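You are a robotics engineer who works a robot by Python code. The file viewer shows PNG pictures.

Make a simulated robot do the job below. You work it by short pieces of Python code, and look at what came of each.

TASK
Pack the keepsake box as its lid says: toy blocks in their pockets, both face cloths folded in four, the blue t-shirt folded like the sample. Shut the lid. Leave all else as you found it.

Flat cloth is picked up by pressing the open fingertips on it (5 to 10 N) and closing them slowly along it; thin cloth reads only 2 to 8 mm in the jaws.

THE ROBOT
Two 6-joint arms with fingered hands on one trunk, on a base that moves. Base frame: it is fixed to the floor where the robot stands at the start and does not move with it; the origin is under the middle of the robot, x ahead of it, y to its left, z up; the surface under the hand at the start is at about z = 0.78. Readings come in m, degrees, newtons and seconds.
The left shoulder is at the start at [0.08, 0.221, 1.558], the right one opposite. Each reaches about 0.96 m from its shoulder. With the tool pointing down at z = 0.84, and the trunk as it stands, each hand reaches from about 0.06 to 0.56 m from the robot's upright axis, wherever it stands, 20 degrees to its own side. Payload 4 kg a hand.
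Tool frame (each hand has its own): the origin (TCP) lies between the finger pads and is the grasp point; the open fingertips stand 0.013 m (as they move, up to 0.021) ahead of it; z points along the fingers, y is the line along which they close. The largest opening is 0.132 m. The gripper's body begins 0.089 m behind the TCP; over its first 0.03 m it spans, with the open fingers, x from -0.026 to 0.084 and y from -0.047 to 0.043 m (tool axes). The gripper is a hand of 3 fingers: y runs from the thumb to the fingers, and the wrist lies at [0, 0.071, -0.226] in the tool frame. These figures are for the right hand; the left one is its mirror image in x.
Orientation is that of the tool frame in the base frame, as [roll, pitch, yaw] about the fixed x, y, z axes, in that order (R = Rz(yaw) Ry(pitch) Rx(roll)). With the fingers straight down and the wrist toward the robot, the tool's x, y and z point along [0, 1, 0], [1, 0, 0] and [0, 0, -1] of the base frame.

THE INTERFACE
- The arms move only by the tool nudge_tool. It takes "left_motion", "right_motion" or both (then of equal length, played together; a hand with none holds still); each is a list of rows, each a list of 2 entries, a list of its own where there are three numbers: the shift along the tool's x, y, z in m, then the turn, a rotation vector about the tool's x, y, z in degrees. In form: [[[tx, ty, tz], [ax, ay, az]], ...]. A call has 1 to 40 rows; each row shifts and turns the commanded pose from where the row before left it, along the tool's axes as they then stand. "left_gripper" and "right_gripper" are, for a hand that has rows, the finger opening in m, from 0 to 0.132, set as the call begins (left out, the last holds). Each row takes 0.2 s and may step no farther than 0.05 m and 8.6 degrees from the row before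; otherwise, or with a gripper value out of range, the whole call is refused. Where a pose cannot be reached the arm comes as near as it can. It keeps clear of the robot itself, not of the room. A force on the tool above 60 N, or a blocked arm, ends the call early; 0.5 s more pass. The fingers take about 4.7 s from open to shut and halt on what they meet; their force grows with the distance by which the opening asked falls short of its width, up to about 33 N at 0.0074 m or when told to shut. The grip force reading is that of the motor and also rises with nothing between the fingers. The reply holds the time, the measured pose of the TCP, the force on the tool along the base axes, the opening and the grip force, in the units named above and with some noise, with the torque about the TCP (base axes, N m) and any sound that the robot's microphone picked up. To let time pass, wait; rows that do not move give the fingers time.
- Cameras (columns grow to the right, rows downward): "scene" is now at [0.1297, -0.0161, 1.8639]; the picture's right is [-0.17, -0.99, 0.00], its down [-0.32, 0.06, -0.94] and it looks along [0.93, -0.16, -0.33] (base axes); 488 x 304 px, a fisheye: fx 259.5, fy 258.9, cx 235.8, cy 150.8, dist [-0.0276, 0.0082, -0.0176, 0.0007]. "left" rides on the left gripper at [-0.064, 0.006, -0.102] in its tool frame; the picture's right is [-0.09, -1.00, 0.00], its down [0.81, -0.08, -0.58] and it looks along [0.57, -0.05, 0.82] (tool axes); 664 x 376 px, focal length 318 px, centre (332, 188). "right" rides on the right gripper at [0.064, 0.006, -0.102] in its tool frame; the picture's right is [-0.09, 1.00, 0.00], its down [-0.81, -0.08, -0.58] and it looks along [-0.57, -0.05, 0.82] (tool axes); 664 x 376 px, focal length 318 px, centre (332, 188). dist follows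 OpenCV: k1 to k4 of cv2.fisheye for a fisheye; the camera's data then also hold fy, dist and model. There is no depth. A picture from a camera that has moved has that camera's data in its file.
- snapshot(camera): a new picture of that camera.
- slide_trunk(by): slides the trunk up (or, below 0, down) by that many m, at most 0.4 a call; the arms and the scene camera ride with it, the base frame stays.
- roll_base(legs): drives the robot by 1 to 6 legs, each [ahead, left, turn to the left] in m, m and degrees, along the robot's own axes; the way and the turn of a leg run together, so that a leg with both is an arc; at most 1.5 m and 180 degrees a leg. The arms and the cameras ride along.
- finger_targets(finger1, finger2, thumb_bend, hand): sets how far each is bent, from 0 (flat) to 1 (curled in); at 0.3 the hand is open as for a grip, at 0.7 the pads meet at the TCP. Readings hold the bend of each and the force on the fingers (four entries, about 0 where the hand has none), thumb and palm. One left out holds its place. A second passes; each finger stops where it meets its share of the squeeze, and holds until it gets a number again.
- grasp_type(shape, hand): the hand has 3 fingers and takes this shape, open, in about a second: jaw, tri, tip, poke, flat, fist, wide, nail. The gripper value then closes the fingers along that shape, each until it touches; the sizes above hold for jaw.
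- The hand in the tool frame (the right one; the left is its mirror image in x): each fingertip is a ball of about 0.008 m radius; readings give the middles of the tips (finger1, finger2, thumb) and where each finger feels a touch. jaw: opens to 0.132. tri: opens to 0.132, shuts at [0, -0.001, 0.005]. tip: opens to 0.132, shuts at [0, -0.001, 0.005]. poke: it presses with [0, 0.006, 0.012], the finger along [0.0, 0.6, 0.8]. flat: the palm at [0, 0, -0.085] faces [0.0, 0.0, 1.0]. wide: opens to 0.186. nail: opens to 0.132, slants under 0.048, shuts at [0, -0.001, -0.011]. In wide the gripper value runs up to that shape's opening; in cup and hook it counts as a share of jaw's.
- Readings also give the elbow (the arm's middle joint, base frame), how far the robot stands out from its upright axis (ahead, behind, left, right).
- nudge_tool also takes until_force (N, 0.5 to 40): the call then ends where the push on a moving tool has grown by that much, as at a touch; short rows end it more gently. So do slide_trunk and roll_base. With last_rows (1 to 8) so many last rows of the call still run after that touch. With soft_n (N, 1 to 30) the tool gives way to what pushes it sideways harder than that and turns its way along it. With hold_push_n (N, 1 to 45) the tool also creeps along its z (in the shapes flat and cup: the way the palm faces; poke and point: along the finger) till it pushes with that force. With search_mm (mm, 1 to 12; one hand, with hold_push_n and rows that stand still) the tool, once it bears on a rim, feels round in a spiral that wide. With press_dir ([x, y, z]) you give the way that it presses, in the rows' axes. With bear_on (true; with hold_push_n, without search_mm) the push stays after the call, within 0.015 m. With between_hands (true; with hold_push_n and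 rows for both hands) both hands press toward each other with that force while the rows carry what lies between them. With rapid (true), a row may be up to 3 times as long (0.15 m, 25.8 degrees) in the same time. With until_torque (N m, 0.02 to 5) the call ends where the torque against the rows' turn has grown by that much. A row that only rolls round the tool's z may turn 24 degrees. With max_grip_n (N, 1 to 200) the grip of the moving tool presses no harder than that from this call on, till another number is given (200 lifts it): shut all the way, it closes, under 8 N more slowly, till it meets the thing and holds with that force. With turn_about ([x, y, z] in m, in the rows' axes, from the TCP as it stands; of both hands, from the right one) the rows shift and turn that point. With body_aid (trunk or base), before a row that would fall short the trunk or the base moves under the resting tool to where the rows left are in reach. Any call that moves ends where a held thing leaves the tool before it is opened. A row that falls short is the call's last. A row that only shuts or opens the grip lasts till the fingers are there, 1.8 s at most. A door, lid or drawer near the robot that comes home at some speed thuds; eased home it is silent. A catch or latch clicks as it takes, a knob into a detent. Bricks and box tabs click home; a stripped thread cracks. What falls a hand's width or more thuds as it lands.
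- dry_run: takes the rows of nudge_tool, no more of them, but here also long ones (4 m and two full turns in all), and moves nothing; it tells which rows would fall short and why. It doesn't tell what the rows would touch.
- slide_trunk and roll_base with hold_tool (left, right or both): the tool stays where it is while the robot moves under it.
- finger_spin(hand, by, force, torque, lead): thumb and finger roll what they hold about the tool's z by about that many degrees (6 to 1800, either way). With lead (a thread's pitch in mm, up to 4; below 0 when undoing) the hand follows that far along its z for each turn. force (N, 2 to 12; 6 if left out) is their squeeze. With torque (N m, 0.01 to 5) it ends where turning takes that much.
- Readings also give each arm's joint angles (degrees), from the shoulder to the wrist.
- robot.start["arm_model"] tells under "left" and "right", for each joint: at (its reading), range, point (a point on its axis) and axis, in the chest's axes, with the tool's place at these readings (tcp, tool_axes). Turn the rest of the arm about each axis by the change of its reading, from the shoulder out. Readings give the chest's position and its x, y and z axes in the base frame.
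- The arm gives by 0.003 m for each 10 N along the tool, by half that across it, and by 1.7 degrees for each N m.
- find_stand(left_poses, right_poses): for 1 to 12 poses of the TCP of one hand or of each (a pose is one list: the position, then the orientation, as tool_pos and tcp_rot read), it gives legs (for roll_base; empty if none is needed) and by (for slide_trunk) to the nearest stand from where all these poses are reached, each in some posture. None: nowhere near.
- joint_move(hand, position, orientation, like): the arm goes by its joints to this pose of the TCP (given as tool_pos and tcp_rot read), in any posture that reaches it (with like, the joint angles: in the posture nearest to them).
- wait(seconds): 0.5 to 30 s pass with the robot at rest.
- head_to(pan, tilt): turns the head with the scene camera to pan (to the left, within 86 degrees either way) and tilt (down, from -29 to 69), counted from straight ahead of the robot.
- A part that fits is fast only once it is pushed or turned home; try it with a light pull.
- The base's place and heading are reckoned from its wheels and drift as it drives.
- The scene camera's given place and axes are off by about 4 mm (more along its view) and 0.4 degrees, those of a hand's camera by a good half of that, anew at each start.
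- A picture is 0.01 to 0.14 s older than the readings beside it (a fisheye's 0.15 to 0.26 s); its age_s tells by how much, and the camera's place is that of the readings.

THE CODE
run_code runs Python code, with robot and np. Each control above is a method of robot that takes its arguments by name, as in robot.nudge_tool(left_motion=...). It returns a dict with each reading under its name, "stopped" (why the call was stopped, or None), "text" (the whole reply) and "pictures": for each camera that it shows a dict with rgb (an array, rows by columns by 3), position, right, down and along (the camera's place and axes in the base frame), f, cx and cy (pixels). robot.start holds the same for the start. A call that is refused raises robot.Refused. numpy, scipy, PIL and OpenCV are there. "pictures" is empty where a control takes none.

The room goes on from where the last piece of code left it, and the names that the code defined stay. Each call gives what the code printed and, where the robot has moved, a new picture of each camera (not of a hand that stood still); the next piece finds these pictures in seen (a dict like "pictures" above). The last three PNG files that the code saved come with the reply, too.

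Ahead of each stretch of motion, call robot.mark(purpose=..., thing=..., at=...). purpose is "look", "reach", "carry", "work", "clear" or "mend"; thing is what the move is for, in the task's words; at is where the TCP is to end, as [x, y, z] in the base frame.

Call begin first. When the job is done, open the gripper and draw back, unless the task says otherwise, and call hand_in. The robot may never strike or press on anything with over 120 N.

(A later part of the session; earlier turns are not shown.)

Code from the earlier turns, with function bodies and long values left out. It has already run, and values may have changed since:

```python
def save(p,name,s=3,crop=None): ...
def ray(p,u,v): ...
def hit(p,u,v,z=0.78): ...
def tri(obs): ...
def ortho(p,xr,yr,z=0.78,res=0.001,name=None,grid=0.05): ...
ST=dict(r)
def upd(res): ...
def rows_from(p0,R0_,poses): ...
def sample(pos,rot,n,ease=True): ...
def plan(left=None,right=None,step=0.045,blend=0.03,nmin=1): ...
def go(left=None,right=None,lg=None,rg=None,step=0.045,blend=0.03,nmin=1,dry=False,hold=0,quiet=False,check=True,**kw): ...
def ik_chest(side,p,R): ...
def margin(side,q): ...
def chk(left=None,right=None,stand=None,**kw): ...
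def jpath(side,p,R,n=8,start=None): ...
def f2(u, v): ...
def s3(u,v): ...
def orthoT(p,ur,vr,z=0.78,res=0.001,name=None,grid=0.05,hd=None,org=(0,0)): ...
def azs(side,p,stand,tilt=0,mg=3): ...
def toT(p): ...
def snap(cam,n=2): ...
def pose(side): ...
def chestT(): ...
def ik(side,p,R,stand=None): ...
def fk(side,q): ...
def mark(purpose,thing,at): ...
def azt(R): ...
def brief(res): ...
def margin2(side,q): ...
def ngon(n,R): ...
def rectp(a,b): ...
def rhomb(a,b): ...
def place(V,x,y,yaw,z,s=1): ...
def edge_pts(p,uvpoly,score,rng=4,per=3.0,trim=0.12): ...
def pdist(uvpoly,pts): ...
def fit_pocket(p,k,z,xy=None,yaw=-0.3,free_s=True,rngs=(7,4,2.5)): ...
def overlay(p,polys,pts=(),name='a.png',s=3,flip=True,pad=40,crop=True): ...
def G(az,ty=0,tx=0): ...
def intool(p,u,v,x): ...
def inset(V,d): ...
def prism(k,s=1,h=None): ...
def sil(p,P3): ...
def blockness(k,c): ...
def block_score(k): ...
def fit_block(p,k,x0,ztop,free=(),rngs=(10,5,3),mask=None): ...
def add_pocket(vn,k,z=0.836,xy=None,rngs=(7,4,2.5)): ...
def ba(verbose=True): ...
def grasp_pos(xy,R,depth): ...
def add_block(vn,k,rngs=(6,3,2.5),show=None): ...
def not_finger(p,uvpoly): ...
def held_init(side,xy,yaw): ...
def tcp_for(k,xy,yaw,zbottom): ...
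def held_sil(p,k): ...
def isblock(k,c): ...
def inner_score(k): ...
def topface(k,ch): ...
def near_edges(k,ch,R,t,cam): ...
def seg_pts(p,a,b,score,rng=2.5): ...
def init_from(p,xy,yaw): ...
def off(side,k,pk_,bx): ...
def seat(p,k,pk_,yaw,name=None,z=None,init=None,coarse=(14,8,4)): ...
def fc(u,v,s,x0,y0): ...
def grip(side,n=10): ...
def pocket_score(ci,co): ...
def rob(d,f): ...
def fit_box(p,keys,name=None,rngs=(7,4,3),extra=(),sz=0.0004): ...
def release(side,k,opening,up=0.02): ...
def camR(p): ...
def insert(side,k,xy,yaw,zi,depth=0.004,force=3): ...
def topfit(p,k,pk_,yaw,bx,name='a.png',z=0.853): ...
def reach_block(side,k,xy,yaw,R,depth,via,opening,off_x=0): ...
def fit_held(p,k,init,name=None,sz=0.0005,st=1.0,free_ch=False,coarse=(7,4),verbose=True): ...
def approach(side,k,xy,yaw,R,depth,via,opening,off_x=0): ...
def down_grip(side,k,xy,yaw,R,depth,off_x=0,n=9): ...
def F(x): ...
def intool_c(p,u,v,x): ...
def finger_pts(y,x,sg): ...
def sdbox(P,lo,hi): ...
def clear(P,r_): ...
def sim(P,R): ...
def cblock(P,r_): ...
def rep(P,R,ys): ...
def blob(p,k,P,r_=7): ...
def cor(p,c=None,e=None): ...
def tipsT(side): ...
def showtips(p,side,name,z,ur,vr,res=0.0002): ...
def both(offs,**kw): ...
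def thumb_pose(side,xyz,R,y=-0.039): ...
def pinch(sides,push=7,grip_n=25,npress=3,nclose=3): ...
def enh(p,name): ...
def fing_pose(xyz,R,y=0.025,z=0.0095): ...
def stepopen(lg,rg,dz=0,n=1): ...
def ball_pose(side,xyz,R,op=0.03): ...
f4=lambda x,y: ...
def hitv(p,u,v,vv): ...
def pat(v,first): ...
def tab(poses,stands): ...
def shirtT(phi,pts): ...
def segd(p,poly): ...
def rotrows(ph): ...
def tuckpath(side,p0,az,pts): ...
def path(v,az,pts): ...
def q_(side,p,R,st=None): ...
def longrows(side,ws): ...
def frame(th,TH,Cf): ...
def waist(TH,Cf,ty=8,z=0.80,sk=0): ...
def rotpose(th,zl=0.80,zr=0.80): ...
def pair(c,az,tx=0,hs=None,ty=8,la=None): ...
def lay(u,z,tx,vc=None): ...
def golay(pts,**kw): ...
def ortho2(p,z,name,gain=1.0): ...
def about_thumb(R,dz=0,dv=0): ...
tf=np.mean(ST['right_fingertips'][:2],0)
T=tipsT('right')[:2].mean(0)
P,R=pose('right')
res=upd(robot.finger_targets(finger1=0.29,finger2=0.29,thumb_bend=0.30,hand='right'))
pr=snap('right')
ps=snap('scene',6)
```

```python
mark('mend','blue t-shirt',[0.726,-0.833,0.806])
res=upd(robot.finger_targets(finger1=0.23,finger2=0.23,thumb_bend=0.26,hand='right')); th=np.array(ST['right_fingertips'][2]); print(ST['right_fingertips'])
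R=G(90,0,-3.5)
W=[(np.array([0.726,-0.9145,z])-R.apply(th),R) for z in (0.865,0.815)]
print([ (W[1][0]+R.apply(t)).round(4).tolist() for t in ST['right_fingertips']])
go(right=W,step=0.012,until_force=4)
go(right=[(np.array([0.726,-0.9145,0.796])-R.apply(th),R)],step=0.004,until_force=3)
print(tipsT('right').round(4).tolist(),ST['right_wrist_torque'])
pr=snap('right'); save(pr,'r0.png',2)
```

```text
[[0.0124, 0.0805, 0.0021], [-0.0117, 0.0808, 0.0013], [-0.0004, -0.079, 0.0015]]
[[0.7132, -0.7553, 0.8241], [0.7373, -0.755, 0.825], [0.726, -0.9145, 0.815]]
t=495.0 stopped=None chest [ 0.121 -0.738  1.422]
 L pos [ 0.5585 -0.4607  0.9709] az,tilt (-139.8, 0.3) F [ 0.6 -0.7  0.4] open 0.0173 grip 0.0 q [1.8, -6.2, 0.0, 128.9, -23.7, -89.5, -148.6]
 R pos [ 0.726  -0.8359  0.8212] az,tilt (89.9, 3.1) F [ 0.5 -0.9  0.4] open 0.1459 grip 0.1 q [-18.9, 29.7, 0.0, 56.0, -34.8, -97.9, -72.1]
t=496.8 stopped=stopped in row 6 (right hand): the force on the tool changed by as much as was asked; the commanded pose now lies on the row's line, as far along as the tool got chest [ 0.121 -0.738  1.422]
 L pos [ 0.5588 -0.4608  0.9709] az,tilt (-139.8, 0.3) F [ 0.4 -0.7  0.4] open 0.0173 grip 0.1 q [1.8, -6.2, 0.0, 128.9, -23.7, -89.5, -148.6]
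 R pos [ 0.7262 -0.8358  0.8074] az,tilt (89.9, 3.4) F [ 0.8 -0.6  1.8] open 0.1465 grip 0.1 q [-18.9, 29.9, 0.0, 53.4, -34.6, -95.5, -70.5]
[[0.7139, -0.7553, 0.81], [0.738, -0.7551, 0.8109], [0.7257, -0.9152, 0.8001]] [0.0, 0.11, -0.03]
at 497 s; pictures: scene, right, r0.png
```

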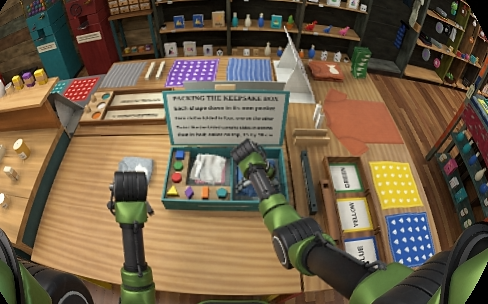

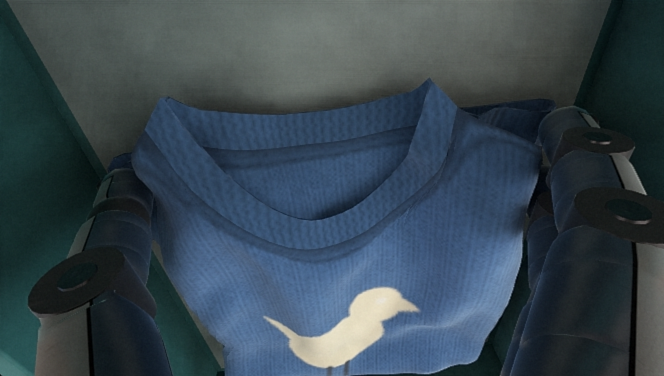

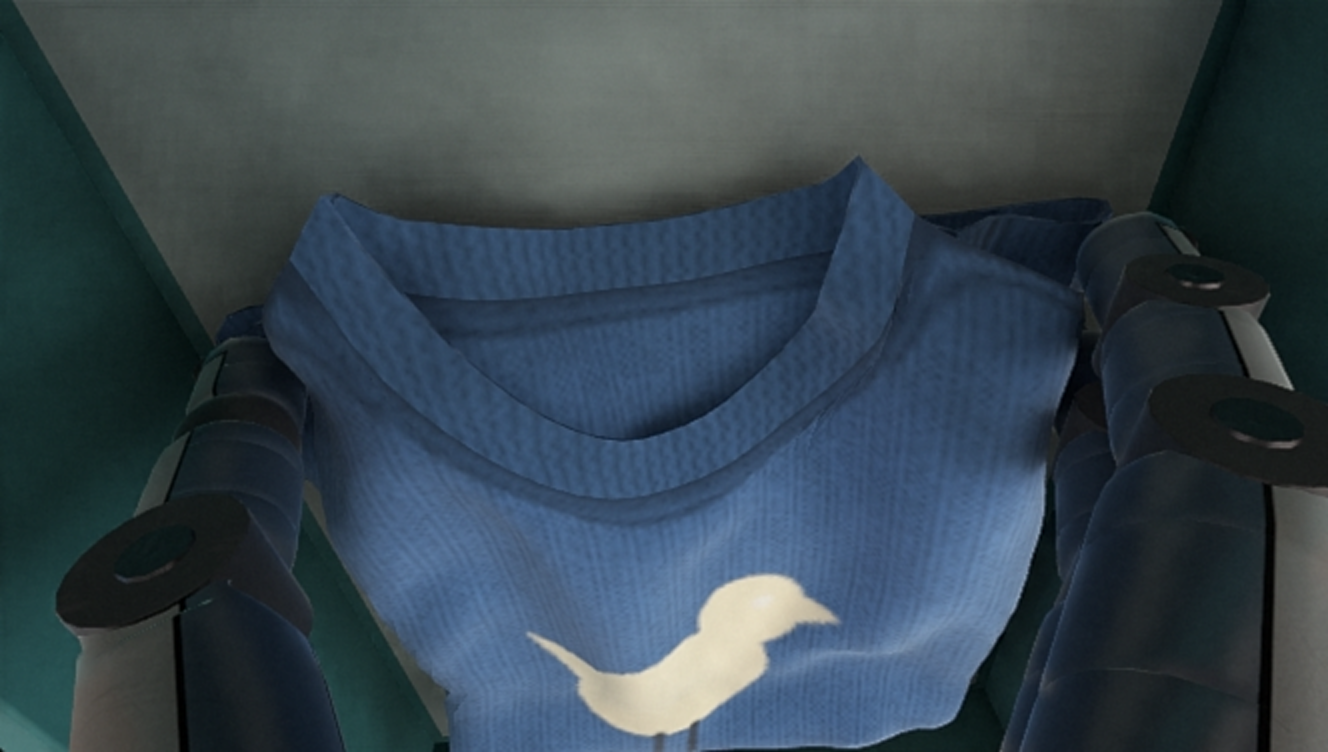

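```python
res=upd(robot.finger_targets(thumb_bend=0.345,hand='right')); brief(res); print(ST['right_bend'],tipsT('right').round(4).tolist(),ST['right_wrist_torque'])
pr=snap('right'); save(pr,'r0.png',2); ortho2(pr,0.797,'r2.png',1.2)
```

```text
t=497.6 stopped=None chest [ 0.121 -0.738  1.422]
 L pos [ 0.5583 -0.461   0.971 ] az,tilt (-139.8, 0.3) F [ 0.6 -0.8  0.3] open 0.0173 grip 0.1 q [1.8, -6.2, 0.0, 128.9, -23.7, -89.5, -148.6]
 R pos [ 0.7257 -0.8366  0.8077] az,tilt (89.9, 3.3) F [ 1.2 -2.1  2.7] open 0.1389 grip 0.0 q [-18.9, 29.9, 0.0, 53.4, -34.7, -95.5, -70.5]
[0.23, 0.24, 0.33] [[0.7135, -0.7561, 0.8102], [0.7376, -0.7559, 0.8111], [0.7254, -0.9084, 0.8008]] [-0.15, 0.1, -0.02]
at 498 s; pictures: scene, right, r0.png, r2.png
```

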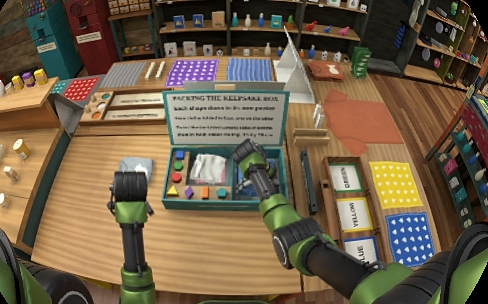

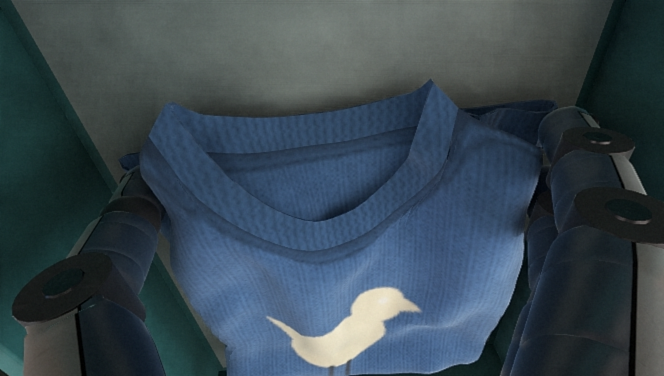

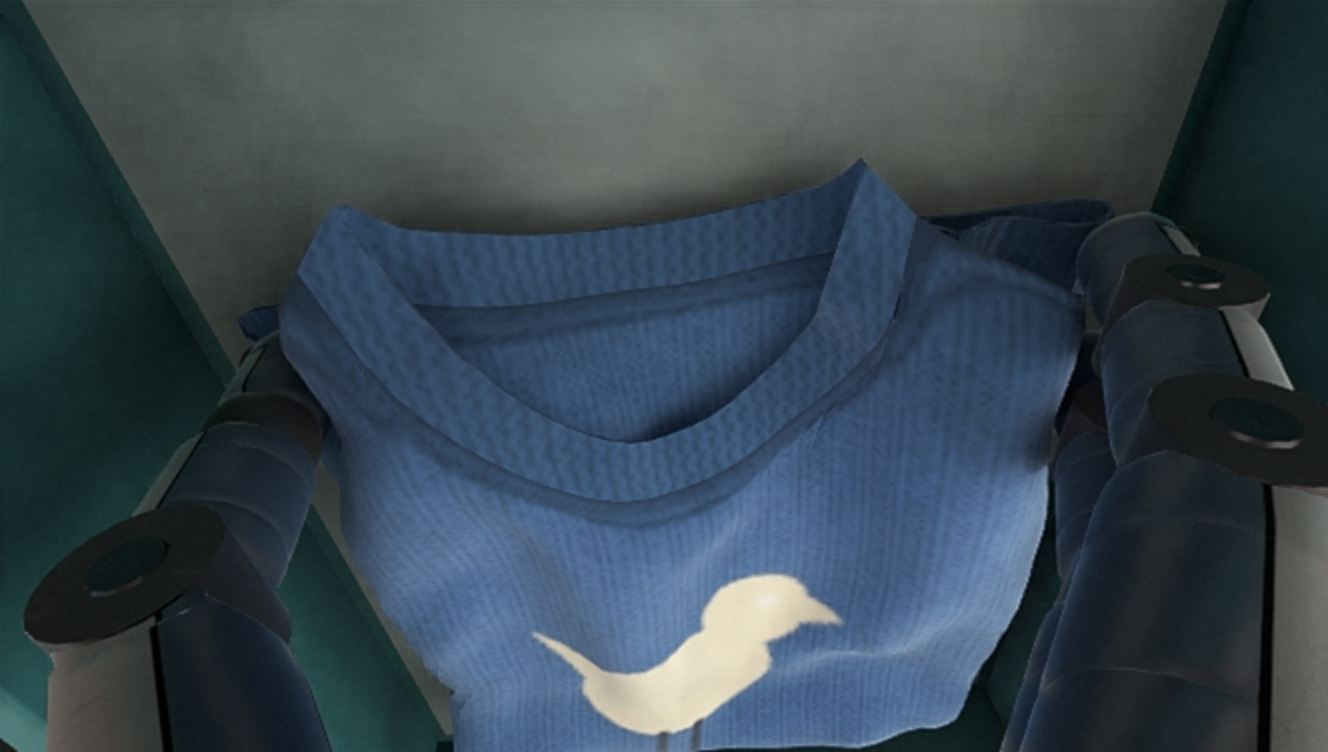

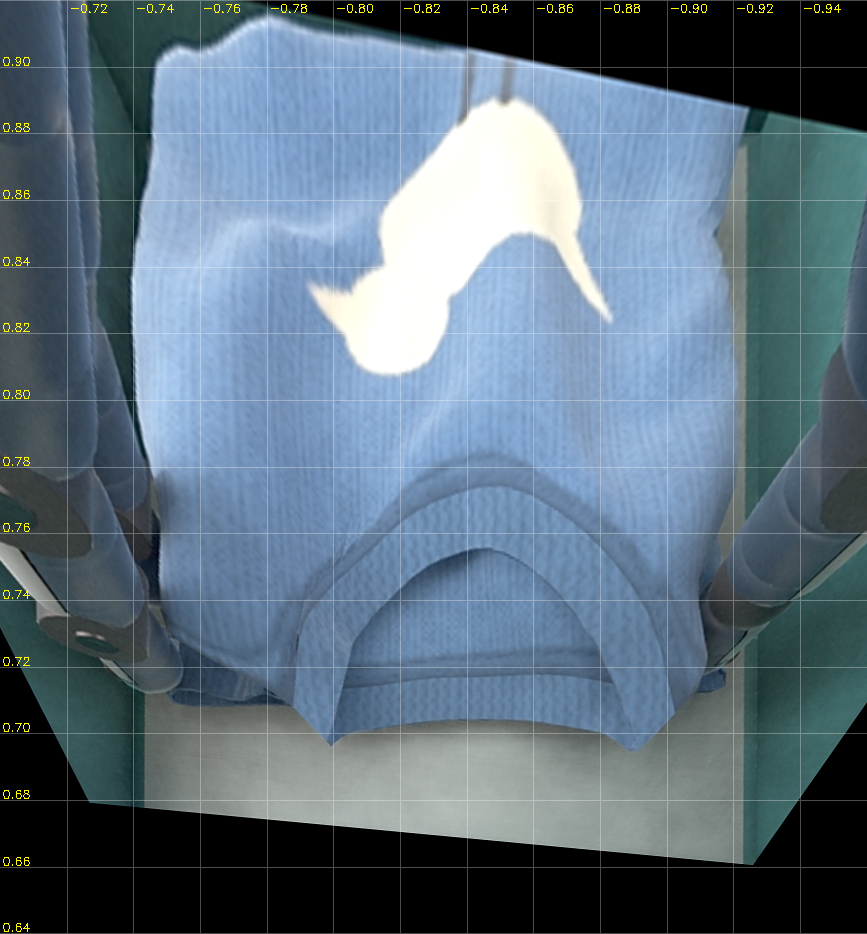

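```python
res=upd(robot.finger_targets(thumb_bend=0.395,hand='right')); brief(res); print(ST['right_bend'],tipsT('right').round(4).tolist())
P,R=pose('right')
mark('clear','blue t-shirt',[0.735,-0.834,0.895])
go(right=[(P+[0,-0.001,0.006],R),(P+[0,-0.008,0.02],G(90,0,-2)),(np.array([0.735,-0.838,0.895]),G(90))],step=0.012,blend=0.005)
pr=snap('right'); save(pr,'r0.png',2); ortho2(pr,0.80,'r2.png',1.2)
```

```text
t=498.5 stopped=None chest [ 0.121 -0.738  1.422]
 L pos [ 0.5583 -0.4609  0.971 ] az,tilt (-139.8, 0.3) F [ 0.4 -0.8  0.6] open 0.0173 grip 0.1 q [1.8, -6.2, 0.0, 128.9, -23.7, -89.5, -148.6]
 R pos [ 0.7259 -0.8366  0.8078] az,tilt (89.9, 3.3) F [ 0.9 -1.9  3.2] open 0.1302 grip 0.1 q [-18.9, 29.9, 0.0, 53.4, -34.7, -95.5, -70.5]
[0.23, 0.24, 0.38] [[0.7136, -0.756, 0.8103], [0.7377, -0.7558, 0.8112], [0.7259, -0.899, 0.8006]]
t=500.0 stopped=stopped in row 6 (right hand): the held thing left the tool; the commanded pose is now the measured one chest [ 0.121 -0.738  1.422]
 L pos [ 0.5585 -0.4607  0.9709] az,tilt (-139.8, 0.3) F [ 0.3 -0.6  0.4] open 0.0173 grip 0.1 q [1.8, -6.2, 0.0, 128.9, -23.7, -89.5, -148.6]
 R pos [ 0.7293 -0.8411  0.8577] az,tilt (89.9, 1.7) F [ 0.7 -0.7  0.2] open 0.1267 grip 0.1 q [-18.9, 29.2, 0.0, 62.8, -37.0, -103.1, -75.9]
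at 500 s; pictures: scene, right, r0.png, r2.png
```

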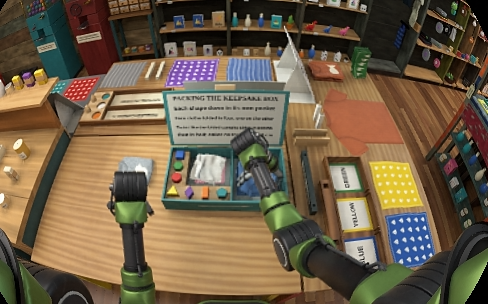

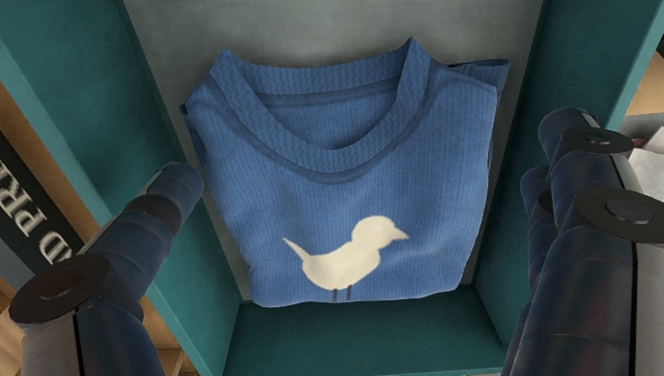

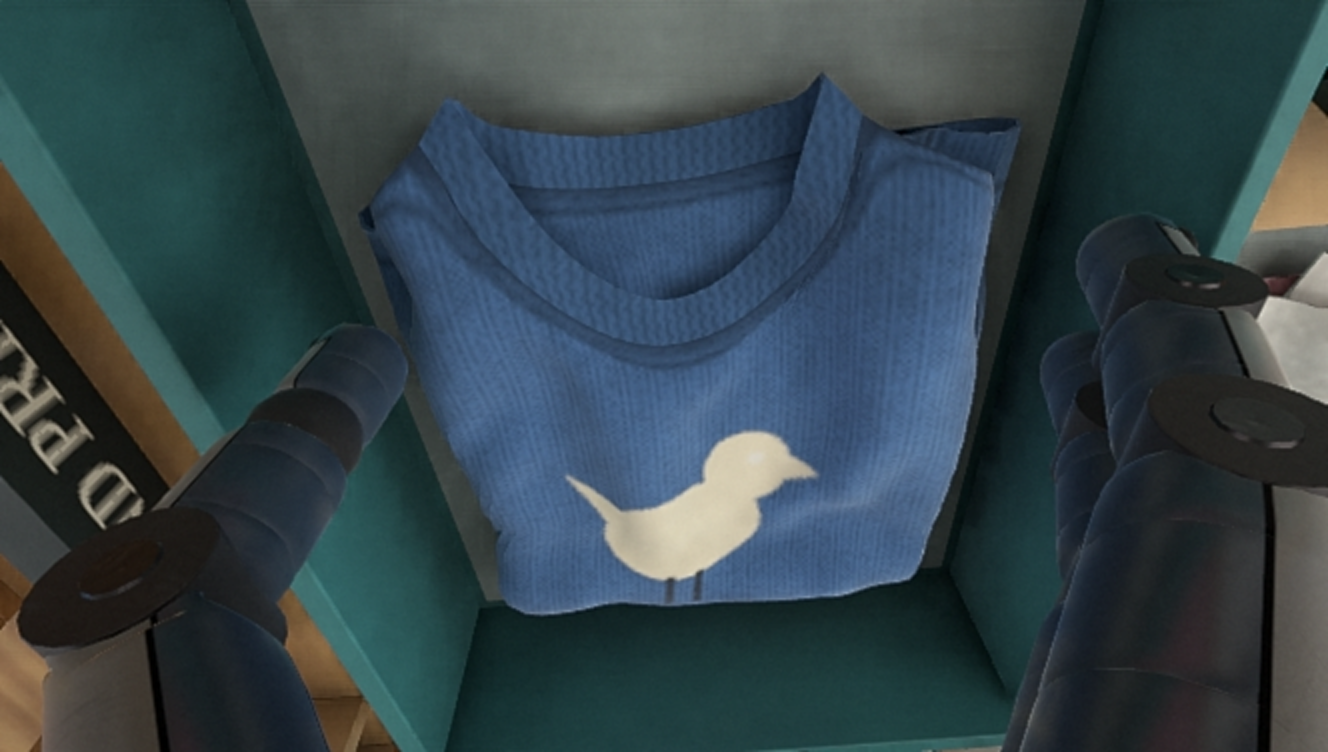

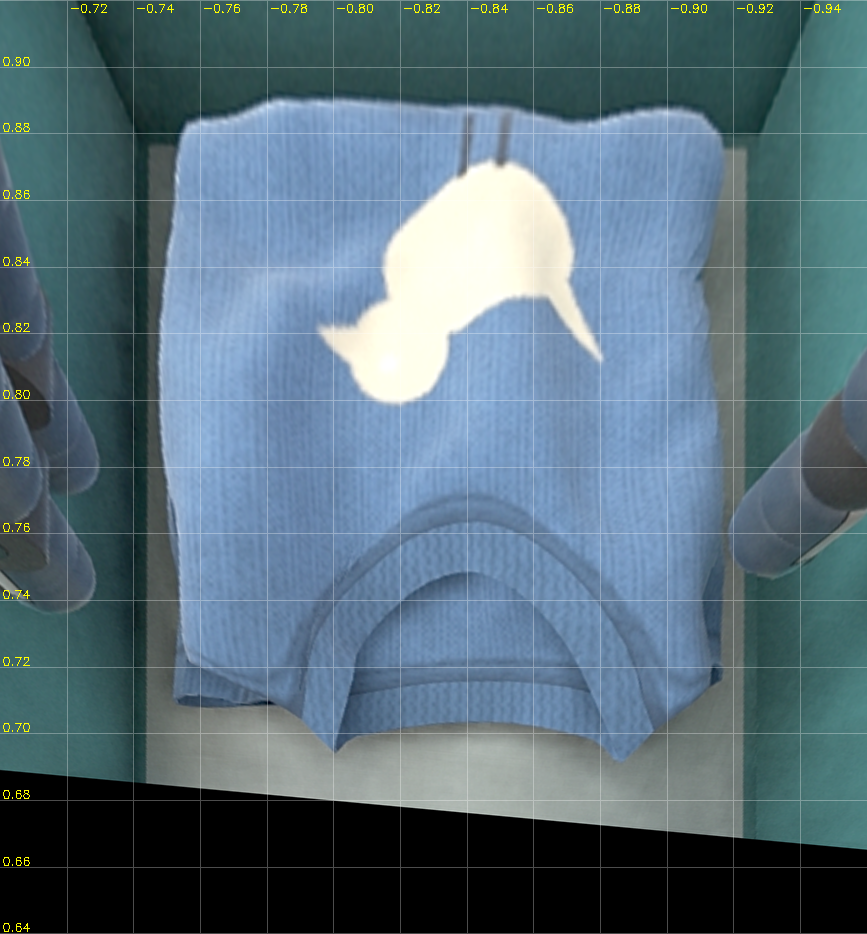

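```python
ps=snap('scene',12); save(ps,'s.png',10,crop=(150,70,300,160))
c_now=chestT()[0]
def shifted(p,c): 
    q=dict(p); q['position']=np.array(p['position'])+np.array(c)-c_now; return q
pC=cor(ps); pA=shifted(pC,(0.066-0.003,-0.153-0.006,1.5312)); pB=shifted(pC,(0.1192,-0.7383,1.5312))
px=lambda x,y:((x+0.5)/3-0.5,(y+0.5)/3-0.5)
for name,a,b,c in [('grey TL',(947,289),(566,306),(553,246)),('grey TR',(1163,303),(845,308),(857,247)),('tab TL',(1065,307),(648,320),(644,251)),('tab TR',(1107,310),(706,320),(707,251)),('lid TL',(941,313),(504,338),(487,273)),('lid TR',(1205,331),(857,338),(869,274))]:
    print(name,tri([(pA,*px(*a)),(pB,*px(*b)),(pC,*px(*c))]))
```

```text
grey TL (array([ 1.08411002, -0.53827442,  1.0458911 ]), [0.0036809100927897146, 0.0026784891437222386, 0.00372701139831247])
grey TR (array([ 1.08887211, -0.94991091,  1.04189759]), [0.0004950476908914557, 0.0023040742957531985, 0.0026762662876989468])
tab TL (array([ 0.95930431, -0.6731356 ,  1.12842377]), [0.003201220636157566, 0.0009984825878722296, 0.0022561845259858387])
tab TR (array([ 0.96116435, -0.74603428,  1.12665659]), [0.0028063348372420467, 0.0008278998518753305, 0.002079061616652096])
lid TL (array([ 0.94889883, -0.48421726,  1.11182172]), [0.001859554299498555, 0.0008392582417755199, 0.0014486864889150226])
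lid TR (array([ 0.9509999 , -0.93869359,  1.10771373]), [0.0005743382654339589, 0.0010316650146667214, 0.0006649733930342188])
at 500 s; pictures: s.png
```

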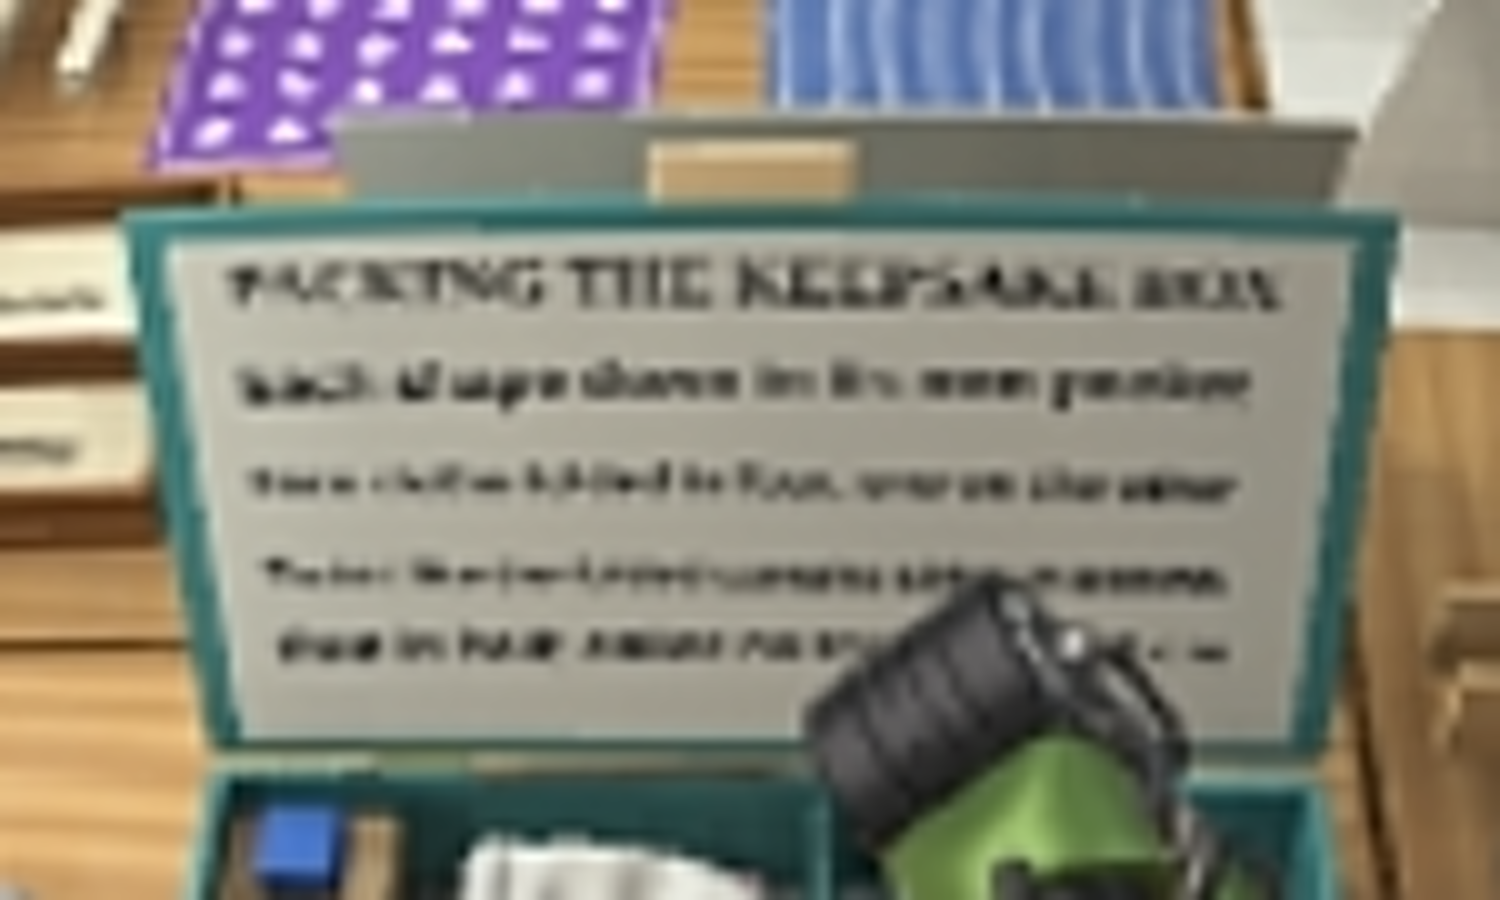

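```python
HU,HZ,RT,VT=0.902,0.860,0.262,-0.709
def lidpose(phi,tx,az=180,r=None):
    r=r or RT; a=np.radians(phi); R=G(az,0,tx)
    c=np.array([HU-r*np.cos(a),VT,HZ+r*np.sin(a)])   # between the pads
    return c-R.apply([0,0,0.005]),R
for side in ('right','left'):
  for t0,t1 in ((8,65),(15,58)):
    print(side,t0,t1)
    for phi in (102,90,75,60,45,30,15,0):
        tx=t1+(t0-t1)*phi/102; p,R=lidpose(phi,tx); print('  ',phi,round(tx),round(tx-90+phi),p.round(3),q_(side,p,R),(p+R.apply([0,0.071,-0.226])).round(3))
```

```text
right 8 65
   102 8 20 [ 0.956 -0.709  1.121] (17, [-21.0, 67.0, 0.0, 32.0, -19.0, -55.0, -155.0]) [ 0.854 -0.709  1.335]
   90 15 15 [ 0.901 -0.709  1.127] (14, [-23.0, 49.0, 0.0, 68.0, -21.0, -66.0, -157.0]) [ 0.775 -0.709  1.327]
   75 23 8 [ 0.832 -0.709  1.118] (16, [-27.0, 34.0, 0.0, 91.0, -26.0, -67.0, -156.0]) [ 0.678 -0.709  1.298]
   60 31 1 [ 0.768 -0.709  1.091] (21, [-32.0, 20.0, 0.0, 105.0, -35.0, -61.0, -150.0]) [ 0.59  -0.709  1.247]
   45 40 -5 [ 0.714 -0.709  1.049] (35, [-38.0, 7.0, 0.0, 110.0, -50.0, -52.0, -136.0]) [ 0.514 -0.709  1.177]
   30 48 -12 [ 0.671 -0.709  0.994] (40, [-44.0, -3.0, 0.0, 107.0, -73.0, -46.0, -111.0]) [ 0.456 -0.709  1.092]
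   15 57 -18 [ 0.645 -0.709  0.931] (52, [-48.0, -7.0, 0.0, 95.0, -101.0, -49.0, -81.0]) [ 0.417 -0.709  0.996]
   0 65 -25 [ 0.635 -0.709  0.862] (42, [-50.0, -4.0, 0.0, 74.0, -121.0, -61.0, -56.0]) [ 0.401 -0.709  0.893]
right 15 58
   102 15 27 [ 0.955 -0.709  1.121] (17, [-21.0, 59.0, 0.0, 47.0, -21.0, -55.0, -155.0]) [ 0.828 -0.709  1.321]
   90 20 20 [ 0.9   -0.709  1.127] (15, [-24.0, 46.0, 0.0, 73.0, -23.0, -62.0, -156.0]) [ 0.756 -0.709  1.315]
   75 26 11 [ 0.832 -0.709  1.118] (17, [-28.0, 32.0, 0.0, 93.0, -28.0, -64.0, -155.0]) [ 0.668 -0.709  1.288]
   60 33 3 [ 0.768 -0.709  1.091] (22, [-32.0, 19.0, 0.0, 105.0, -36.0, -60.0, -149.0]) [ 0.586 -0.709  1.243]
   45 39 -6 [ 0.714 -0.709  1.049] (34, [-38.0, 7.0, 0.0, 110.0, -49.0, -53.0, -137.0]) [ 0.516 -0.709  1.18 ]
   30 45 -15 [ 0.672 -0.709  0.995] (39, [-43.0, -2.0, 0.0, 108.0, -68.0, -47.0, -116.0]) [ 0.461 -0.709  1.103]
   15 52 -23 [ 0.645 -0.709  0.931] (49, [-47.0, -7.0, 0.0, 98.0, -91.0, -47.0, -90.0]) [ 0.424 -0.709  1.015]
   0 58 -32 [ 0.636 -0.709  0.863] (52, [-50.0, -5.0, 0.0, 80.0, -111.0, -54.0, -65.0]) [ 0.406 -0.709  0.922]
left 8 65
   102 8 20 [ 0.956 -0.709  1.121] (10, [-16.0, 61.0, 0.0, 45.0, -14.0, -60.0, -162.0]) [ 0.854 -0.709  1.335]
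   90 15 15 [ 0.901 -0.709  1.127] (9, [-18.0, 46.0, 0.0, 74.0, -16.0, -68.0, -163.0]) [ 0.775 -0.709  1.327]
   75 23 8 [ 0.832 -0.709  1.118] (10, [-22.0, 31.0, 0.0, 96.0, -21.0, -67.0, -161.0]) [ 0.678 -0.709  1.298]
   60 31 1 [ 0.768 -0.709  1.091] (15, [-26.0, 16.0, 0.0, 110.0, -28.0, -60.0, -156.0]) [ 0.59  -0.709  1.247]
   45 40 -5 [ 0.714 -0.709  1.049] (29, [-31.0, 2.0, 0.0, 116.0, -42.0, -49.0, -143.0]) [ 0.514 -0.709  1.177]
   30 48 -12 [ 0.671 -0.709  0.994] (34, [-36.0, -8.0, 0.0, 112.0, -69.0, -39.0, -115.0]) [ 0.456 -0.709  1.092]
   15 57 -18 [ 0.645 -0.709  0.931] (46, [-41.0, -13.0, 0.0, 100.0, -103.0, -42.0, -79.0]) [ 0.417 -0.709  0.996]
   0 65 -25 [ 0.635 -0.709  0.862] (37, [-43.0, -10.0, 0.0, 80.0, -126.0, -55.0, -51.0]) [ 0.401 -0.709  0.893]
left 15 58
   102 15 27 [ 0.955 -0.709  1.121] (10, [-17.0, 55.0, 0.0, 56.0, -16.0, -58.0, -161.0]) [ 0.828 -0.709  1.321]
   90 20 20 [ 0.9   -0.709  1.127] (10, [-19.0, 42.0, 0.0, 79.0, -18.0, -64.0, -162.0]) [ 0.756 -0.709  1.315]
   75 26 11 [ 0.832 -0.709  1.118] (11, [-22.0, 29.0, 0.0, 98.0, -23.0, -64.0, -160.0]) [ 0.668 -0.709  1.288]
   60 33 3 [ 0.768 -0.709  1.091] (16, [-26.0, 16.0, 0.0, 111.0, -29.0, -59.0, -155.0]) [ 0.586 -0.709  1.243]
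   45 39 -6 [ 0.714 -0.709  1.049] (28, [-31.0, 3.0, 0.0, 116.0, -41.0, -50.0, -144.0]) [ 0.516 -0.709  1.18 ]
   30 45 -15 [ 0.672 -0.709  0.995] (33, [-36.0, -8.0, 0.0, 113.0, -63.0, -41.0, -121.0]) [ 0.461 -0.709  1.103]
   15 52 -23 [ 0.645 -0.709  0.931] (43, [-40.0, -13.0, 0.0, 103.0, -91.0, -40.0, -89.0]) [ 0.424 -0.709  1.015]
   0 58 -32 [ 0.636 -0.709  0.863] (48, [-42.0, -11.0, 0.0, 86.0, -116.0, -48.0, -61.0]) [ 0.406 -0.709  0.922]
at 500 s; pictures: none, as the robot has not moved
```

```python
P,R=pose('right')
mark('reach','lid',[0.956,-0.709,1.121])
go(right=[(P+[0.002,0,0.035],G(97,0,0)),(np.array([0.755,-0.79,0.945]),G(135,0,3)),(np.array([0.785,-0.725,0.98]),G(176,0,6))],step=0.025,blend=0.03,rg=0.13)
pr=snap('right'); save(pr['rgb'][::-1,::-1],'r0.png',2)
q=dict(cor(pr)); ortho(q,(0.63,0.92),(-0.78,-0.46),0.815,0.0003,'r2.png',0.02)
```

```text
t=504.6 stopped=None chest [ 0.121 -0.737  1.422]
 L pos [ 0.5584 -0.4605  0.9709] az,tilt (-139.8, 0.3) F [ 0.7 -0.9  0.3] open 0.0173 grip 0.1 q [1.8, -6.2, 0.0, 128.9, -23.7, -89.5, -148.6]
 R pos [ 0.7851 -0.7248  0.9803] az,tilt (175.9, 6.0) F [ 0.6 -0.4 -0.5] open 0.1303 grip 0.2 q [-26.1, 28.8, 0.0, 82.1, -22.9, -70.6, -150.1]
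at 505 s; pictures: scene, right, r0.png, r2.png
```

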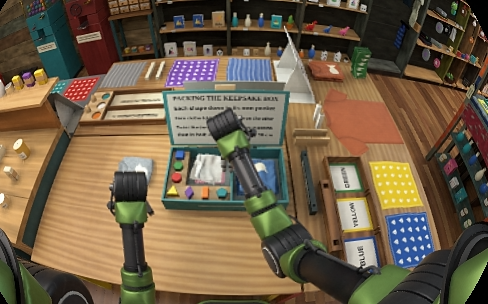

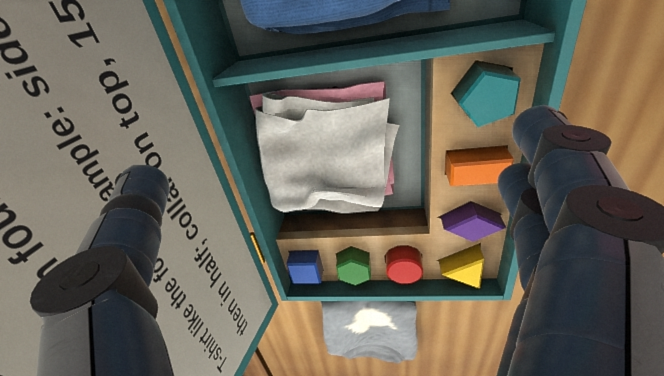

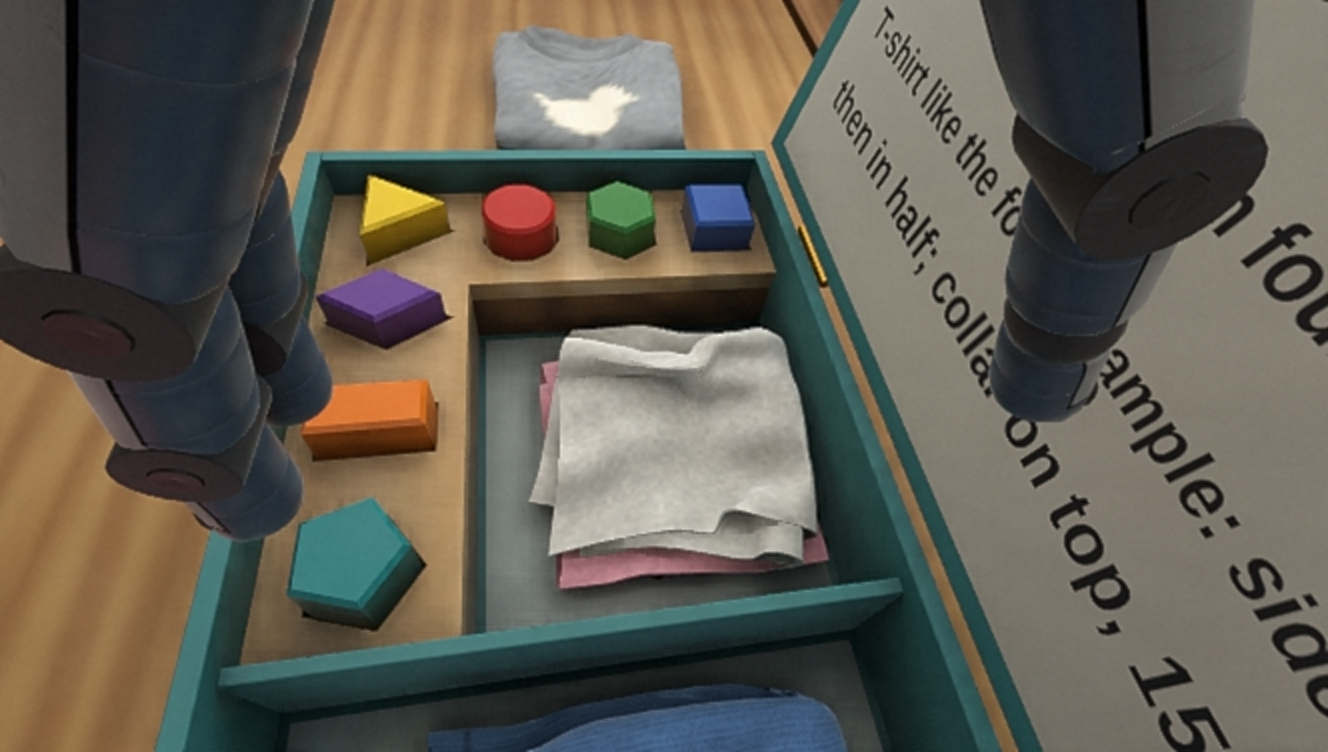

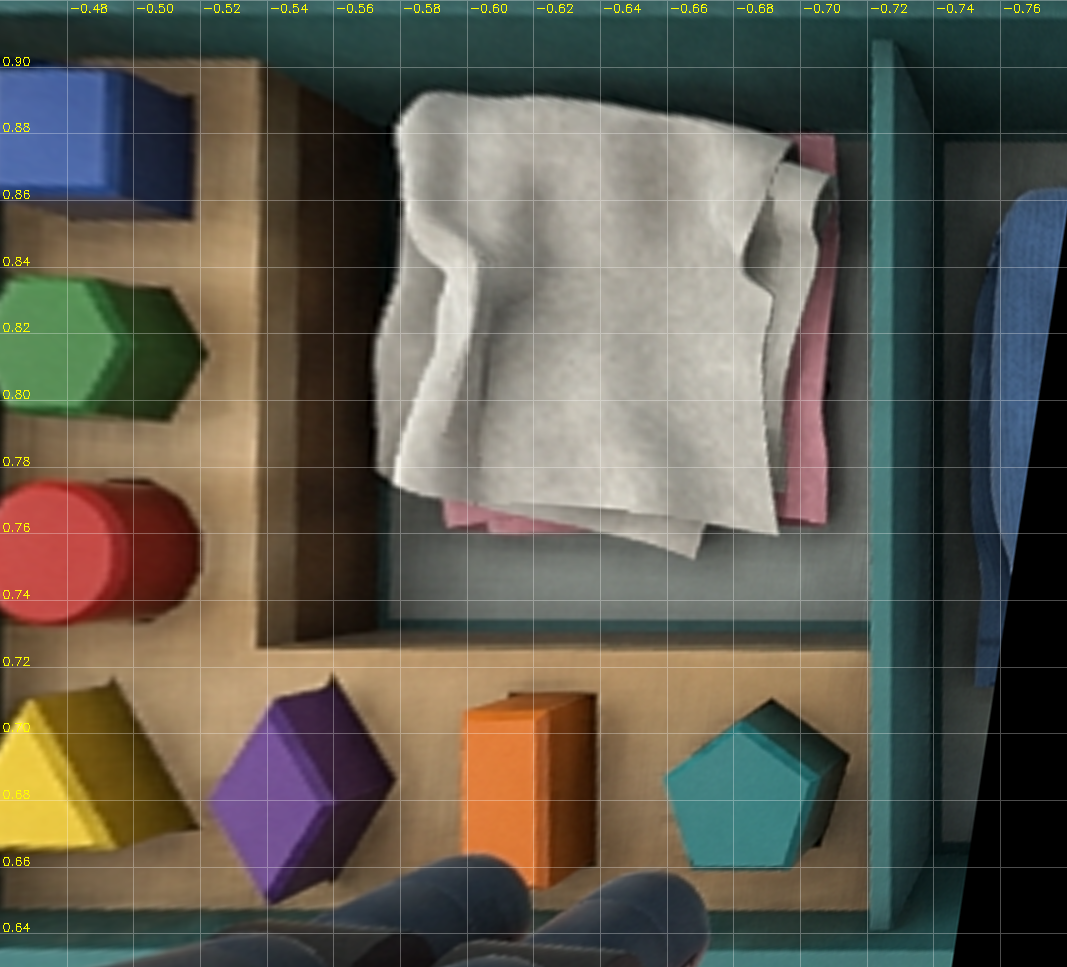

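```python
pr_a=pr
W=[(np.array([0.815,-0.715,1.09]),G(178,0,9)),(np.array([0.87,-0.709,1.168]),G(180,0,10)),(np.array([0.935,-0.709,1.172]),G(180,0,10)),(np.array([0.955,-0.709,1.155]),G(180,0,9))]
go(right=W,step=0.022,blend=0.03,rg=0.045)
print(tipsT('right').round(4).tolist())
pr=snap('right'); save(pr['rgb'][::-1,::-1],'r0.png',2)
ps=snap('scene',6); save(ps,'s.png',8,crop=(150,40,320,160))
```

```text
t=508.2 stopped=None chest [ 0.122 -0.737  1.422]
 L pos [ 0.5583 -0.4605  0.9709] az,tilt (-139.8, 0.3) F [ 0.2 -0.7  0.5] open 0.0173 grip 0.0 q [1.8, -6.3, 0.0, 129.0, -23.7, -89.5, -148.6]
 R pos [ 0.9549 -0.7092  1.1548] az,tilt (-180.0, 9.0) F [ 0.4 -1.   0.1] open 0.0445 grip 0.1 q [-20.9, 65.4, 0.0, 42.4, -17.8, -61.8, -157.2]
[[0.9246, -0.7211, 1.1452], [0.9259, -0.698, 1.1451], [0.9874, -0.7087, 1.156]]
at 508 s; pictures: scene, right, r0.png, s.png
```

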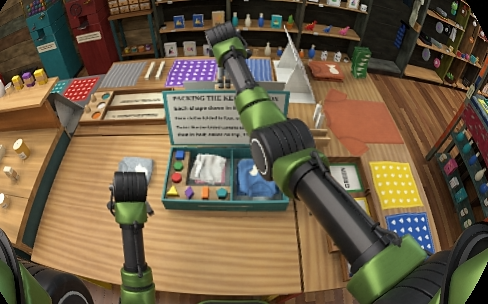

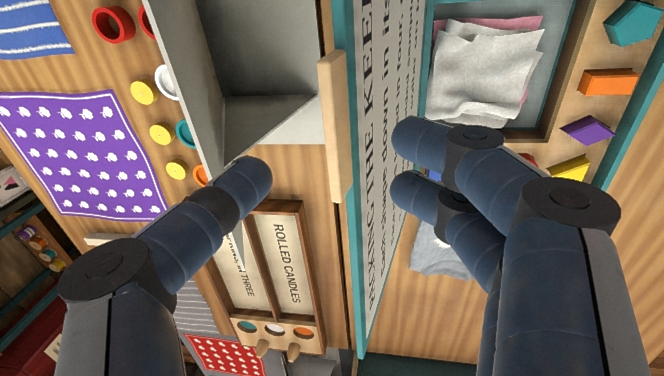

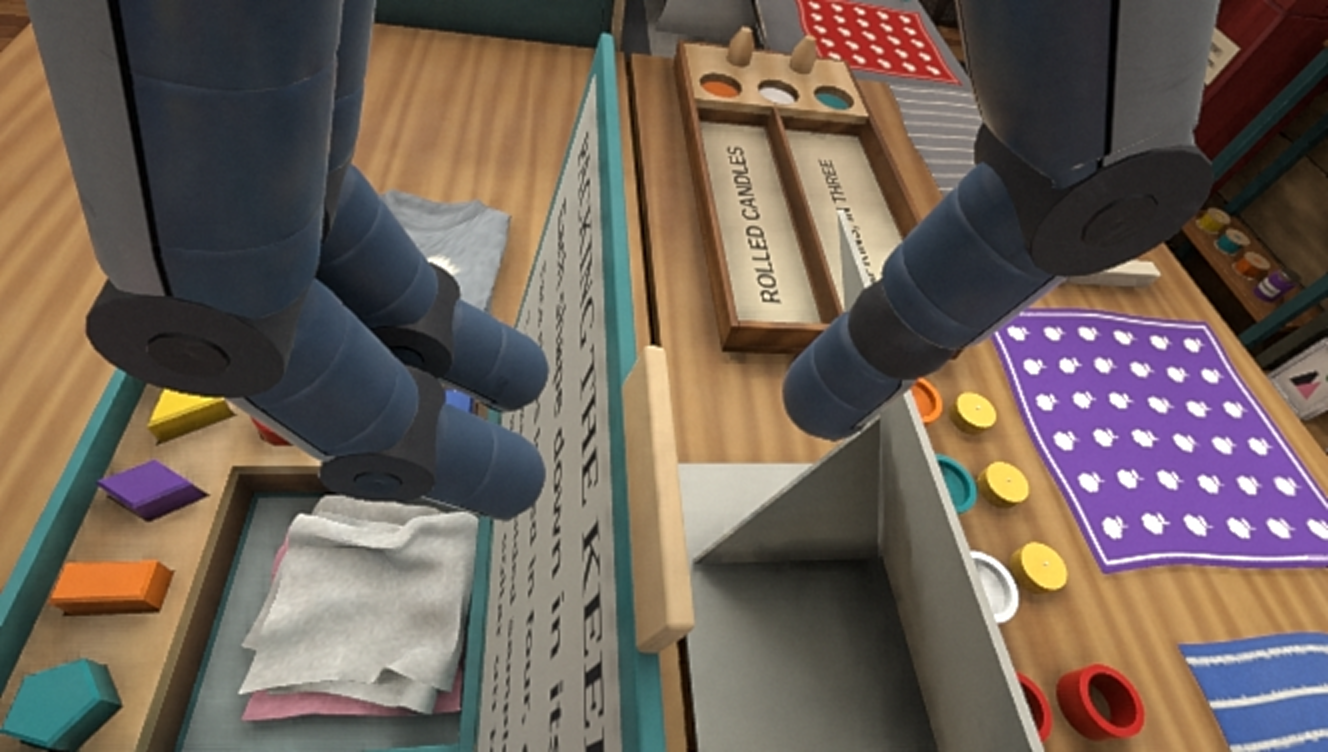

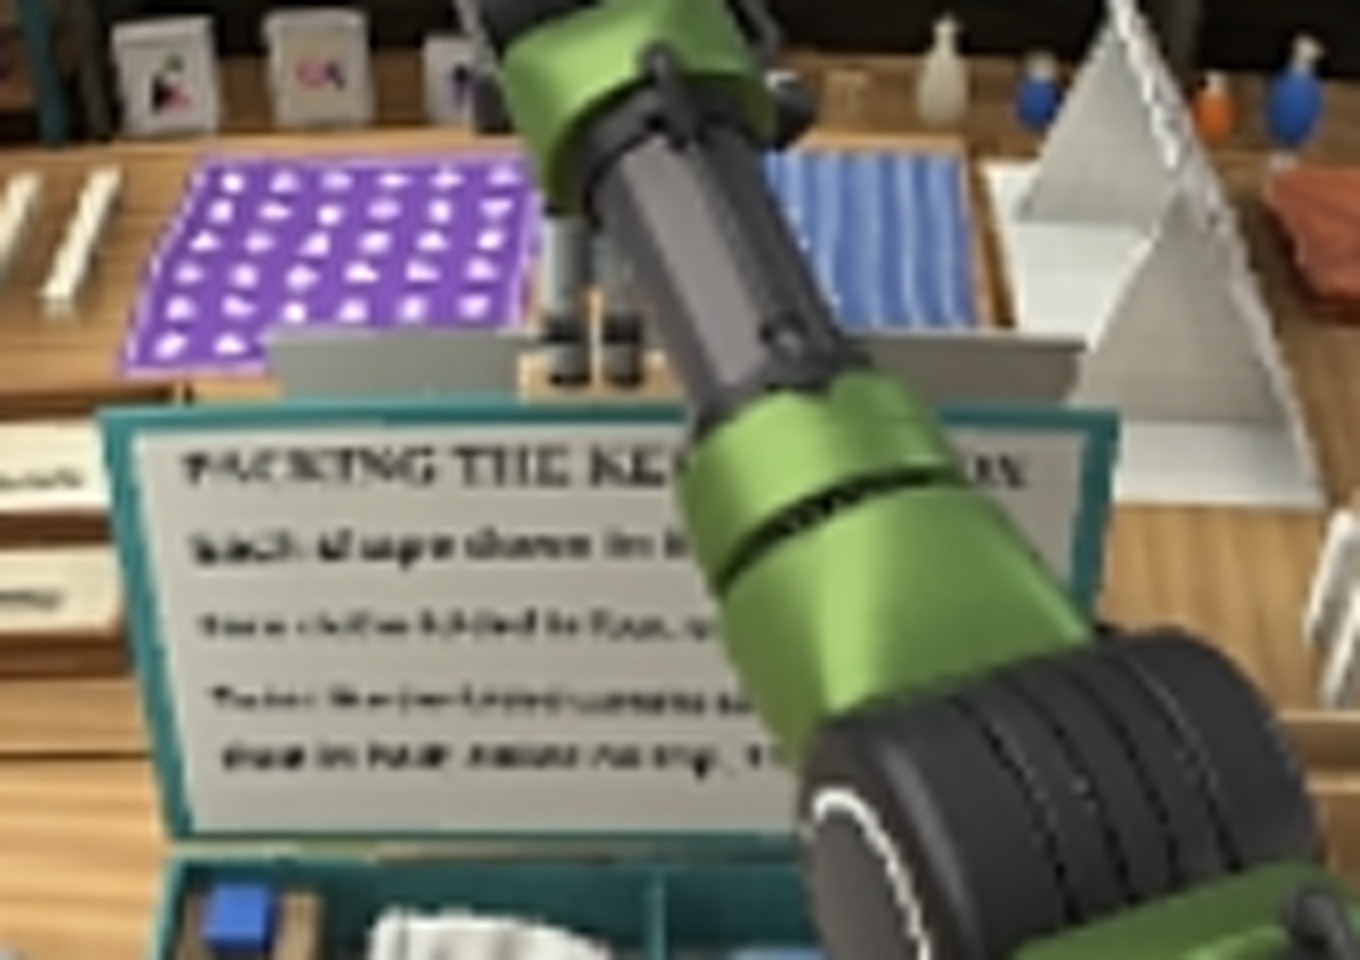

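```python
c=cor(pr)
def atv(p,x,y,v):
    d=ray(p,*f2(x,y)); return p['position']+d*(v-p['position'][1])/d[1]
print(c['position'])
# same edge seen at both ends: solve u,z and centre for a 0.07 wide tab
for w in (0.066,0.07,0.074):
    from scipy.optimize import brentq
    f=lambda vc: atv(c,682,625,vc-w/2)[2]-atv(c,655,346,vc+w/2)[2]
    vc=brentq(f,-0.735,-0.68); print(w,round(vc,4),'top',atv(c,682,625,vc-w/2).round(4),atv(c,655,346,vc+w/2).round(4),'base',atv(c,648,651,vc-w/2).round(4),'thick',(atv(c,693,625,vc-w/2)-atv(c,670,625,vc-w/2)).round(4))
print('lid corner',atv(c,606,35,-0.48).round(4))
# hinge (left brass knuckle) from the earlier hand picture and the scene
ca=cor(pr_a)
for z in (0.856,0.86,0.864): print(z,hit(ca,*f2(802,227),z).round(4),hit(ca,*f2(826,285),z).round(4),'rim back outer',hit(ca,*f2(765,152),0.856).round(4))
```

```text
[ 0.93359292 -0.77479781  1.25217778]
0.066 -0.7119 top [ 0.9593 -0.7449  1.1312] [ 0.9596 -0.6789  1.1312] base [ 0.9556 -0.7449  1.1115] thick [ 0.0045  0.     -0.0009]
0.07 -0.7081 top [ 0.9608 -0.7431  1.1239] [ 0.9612 -0.6731  1.1239] base [ 0.957  -0.7431  1.1029] thick [ 0.0048  0.     -0.0009]
0.074 -0.7043 top [ 0.9624 -0.7413  1.1165] [ 0.9627 -0.6673  1.1165] base [ 0.9583 -0.7413  1.0944] thick [ 0.0051  0.     -0.001 ]
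lid corner [ 0.9569 -0.48    1.107 ]
0.856 [ 0.9044 -0.5444  0.856 ] [ 0.9044 -0.5869  0.856 ] rim back outer [ 0.9006 -0.4791  0.856 ]
0.86 [ 0.9019 -0.5488  0.86  ] [ 0.9019 -0.5905  0.86  ] rim back outer [ 0.9006 -0.4791  0.856 ]
0.864 [ 0.8994 -0.5532  0.864 ] [ 0.8994 -0.5941  0.864 ] rim back outer [ 0.9006 -0.4791  0.856 ]
at 508 s; pictures: none, as the robot has not moved
```

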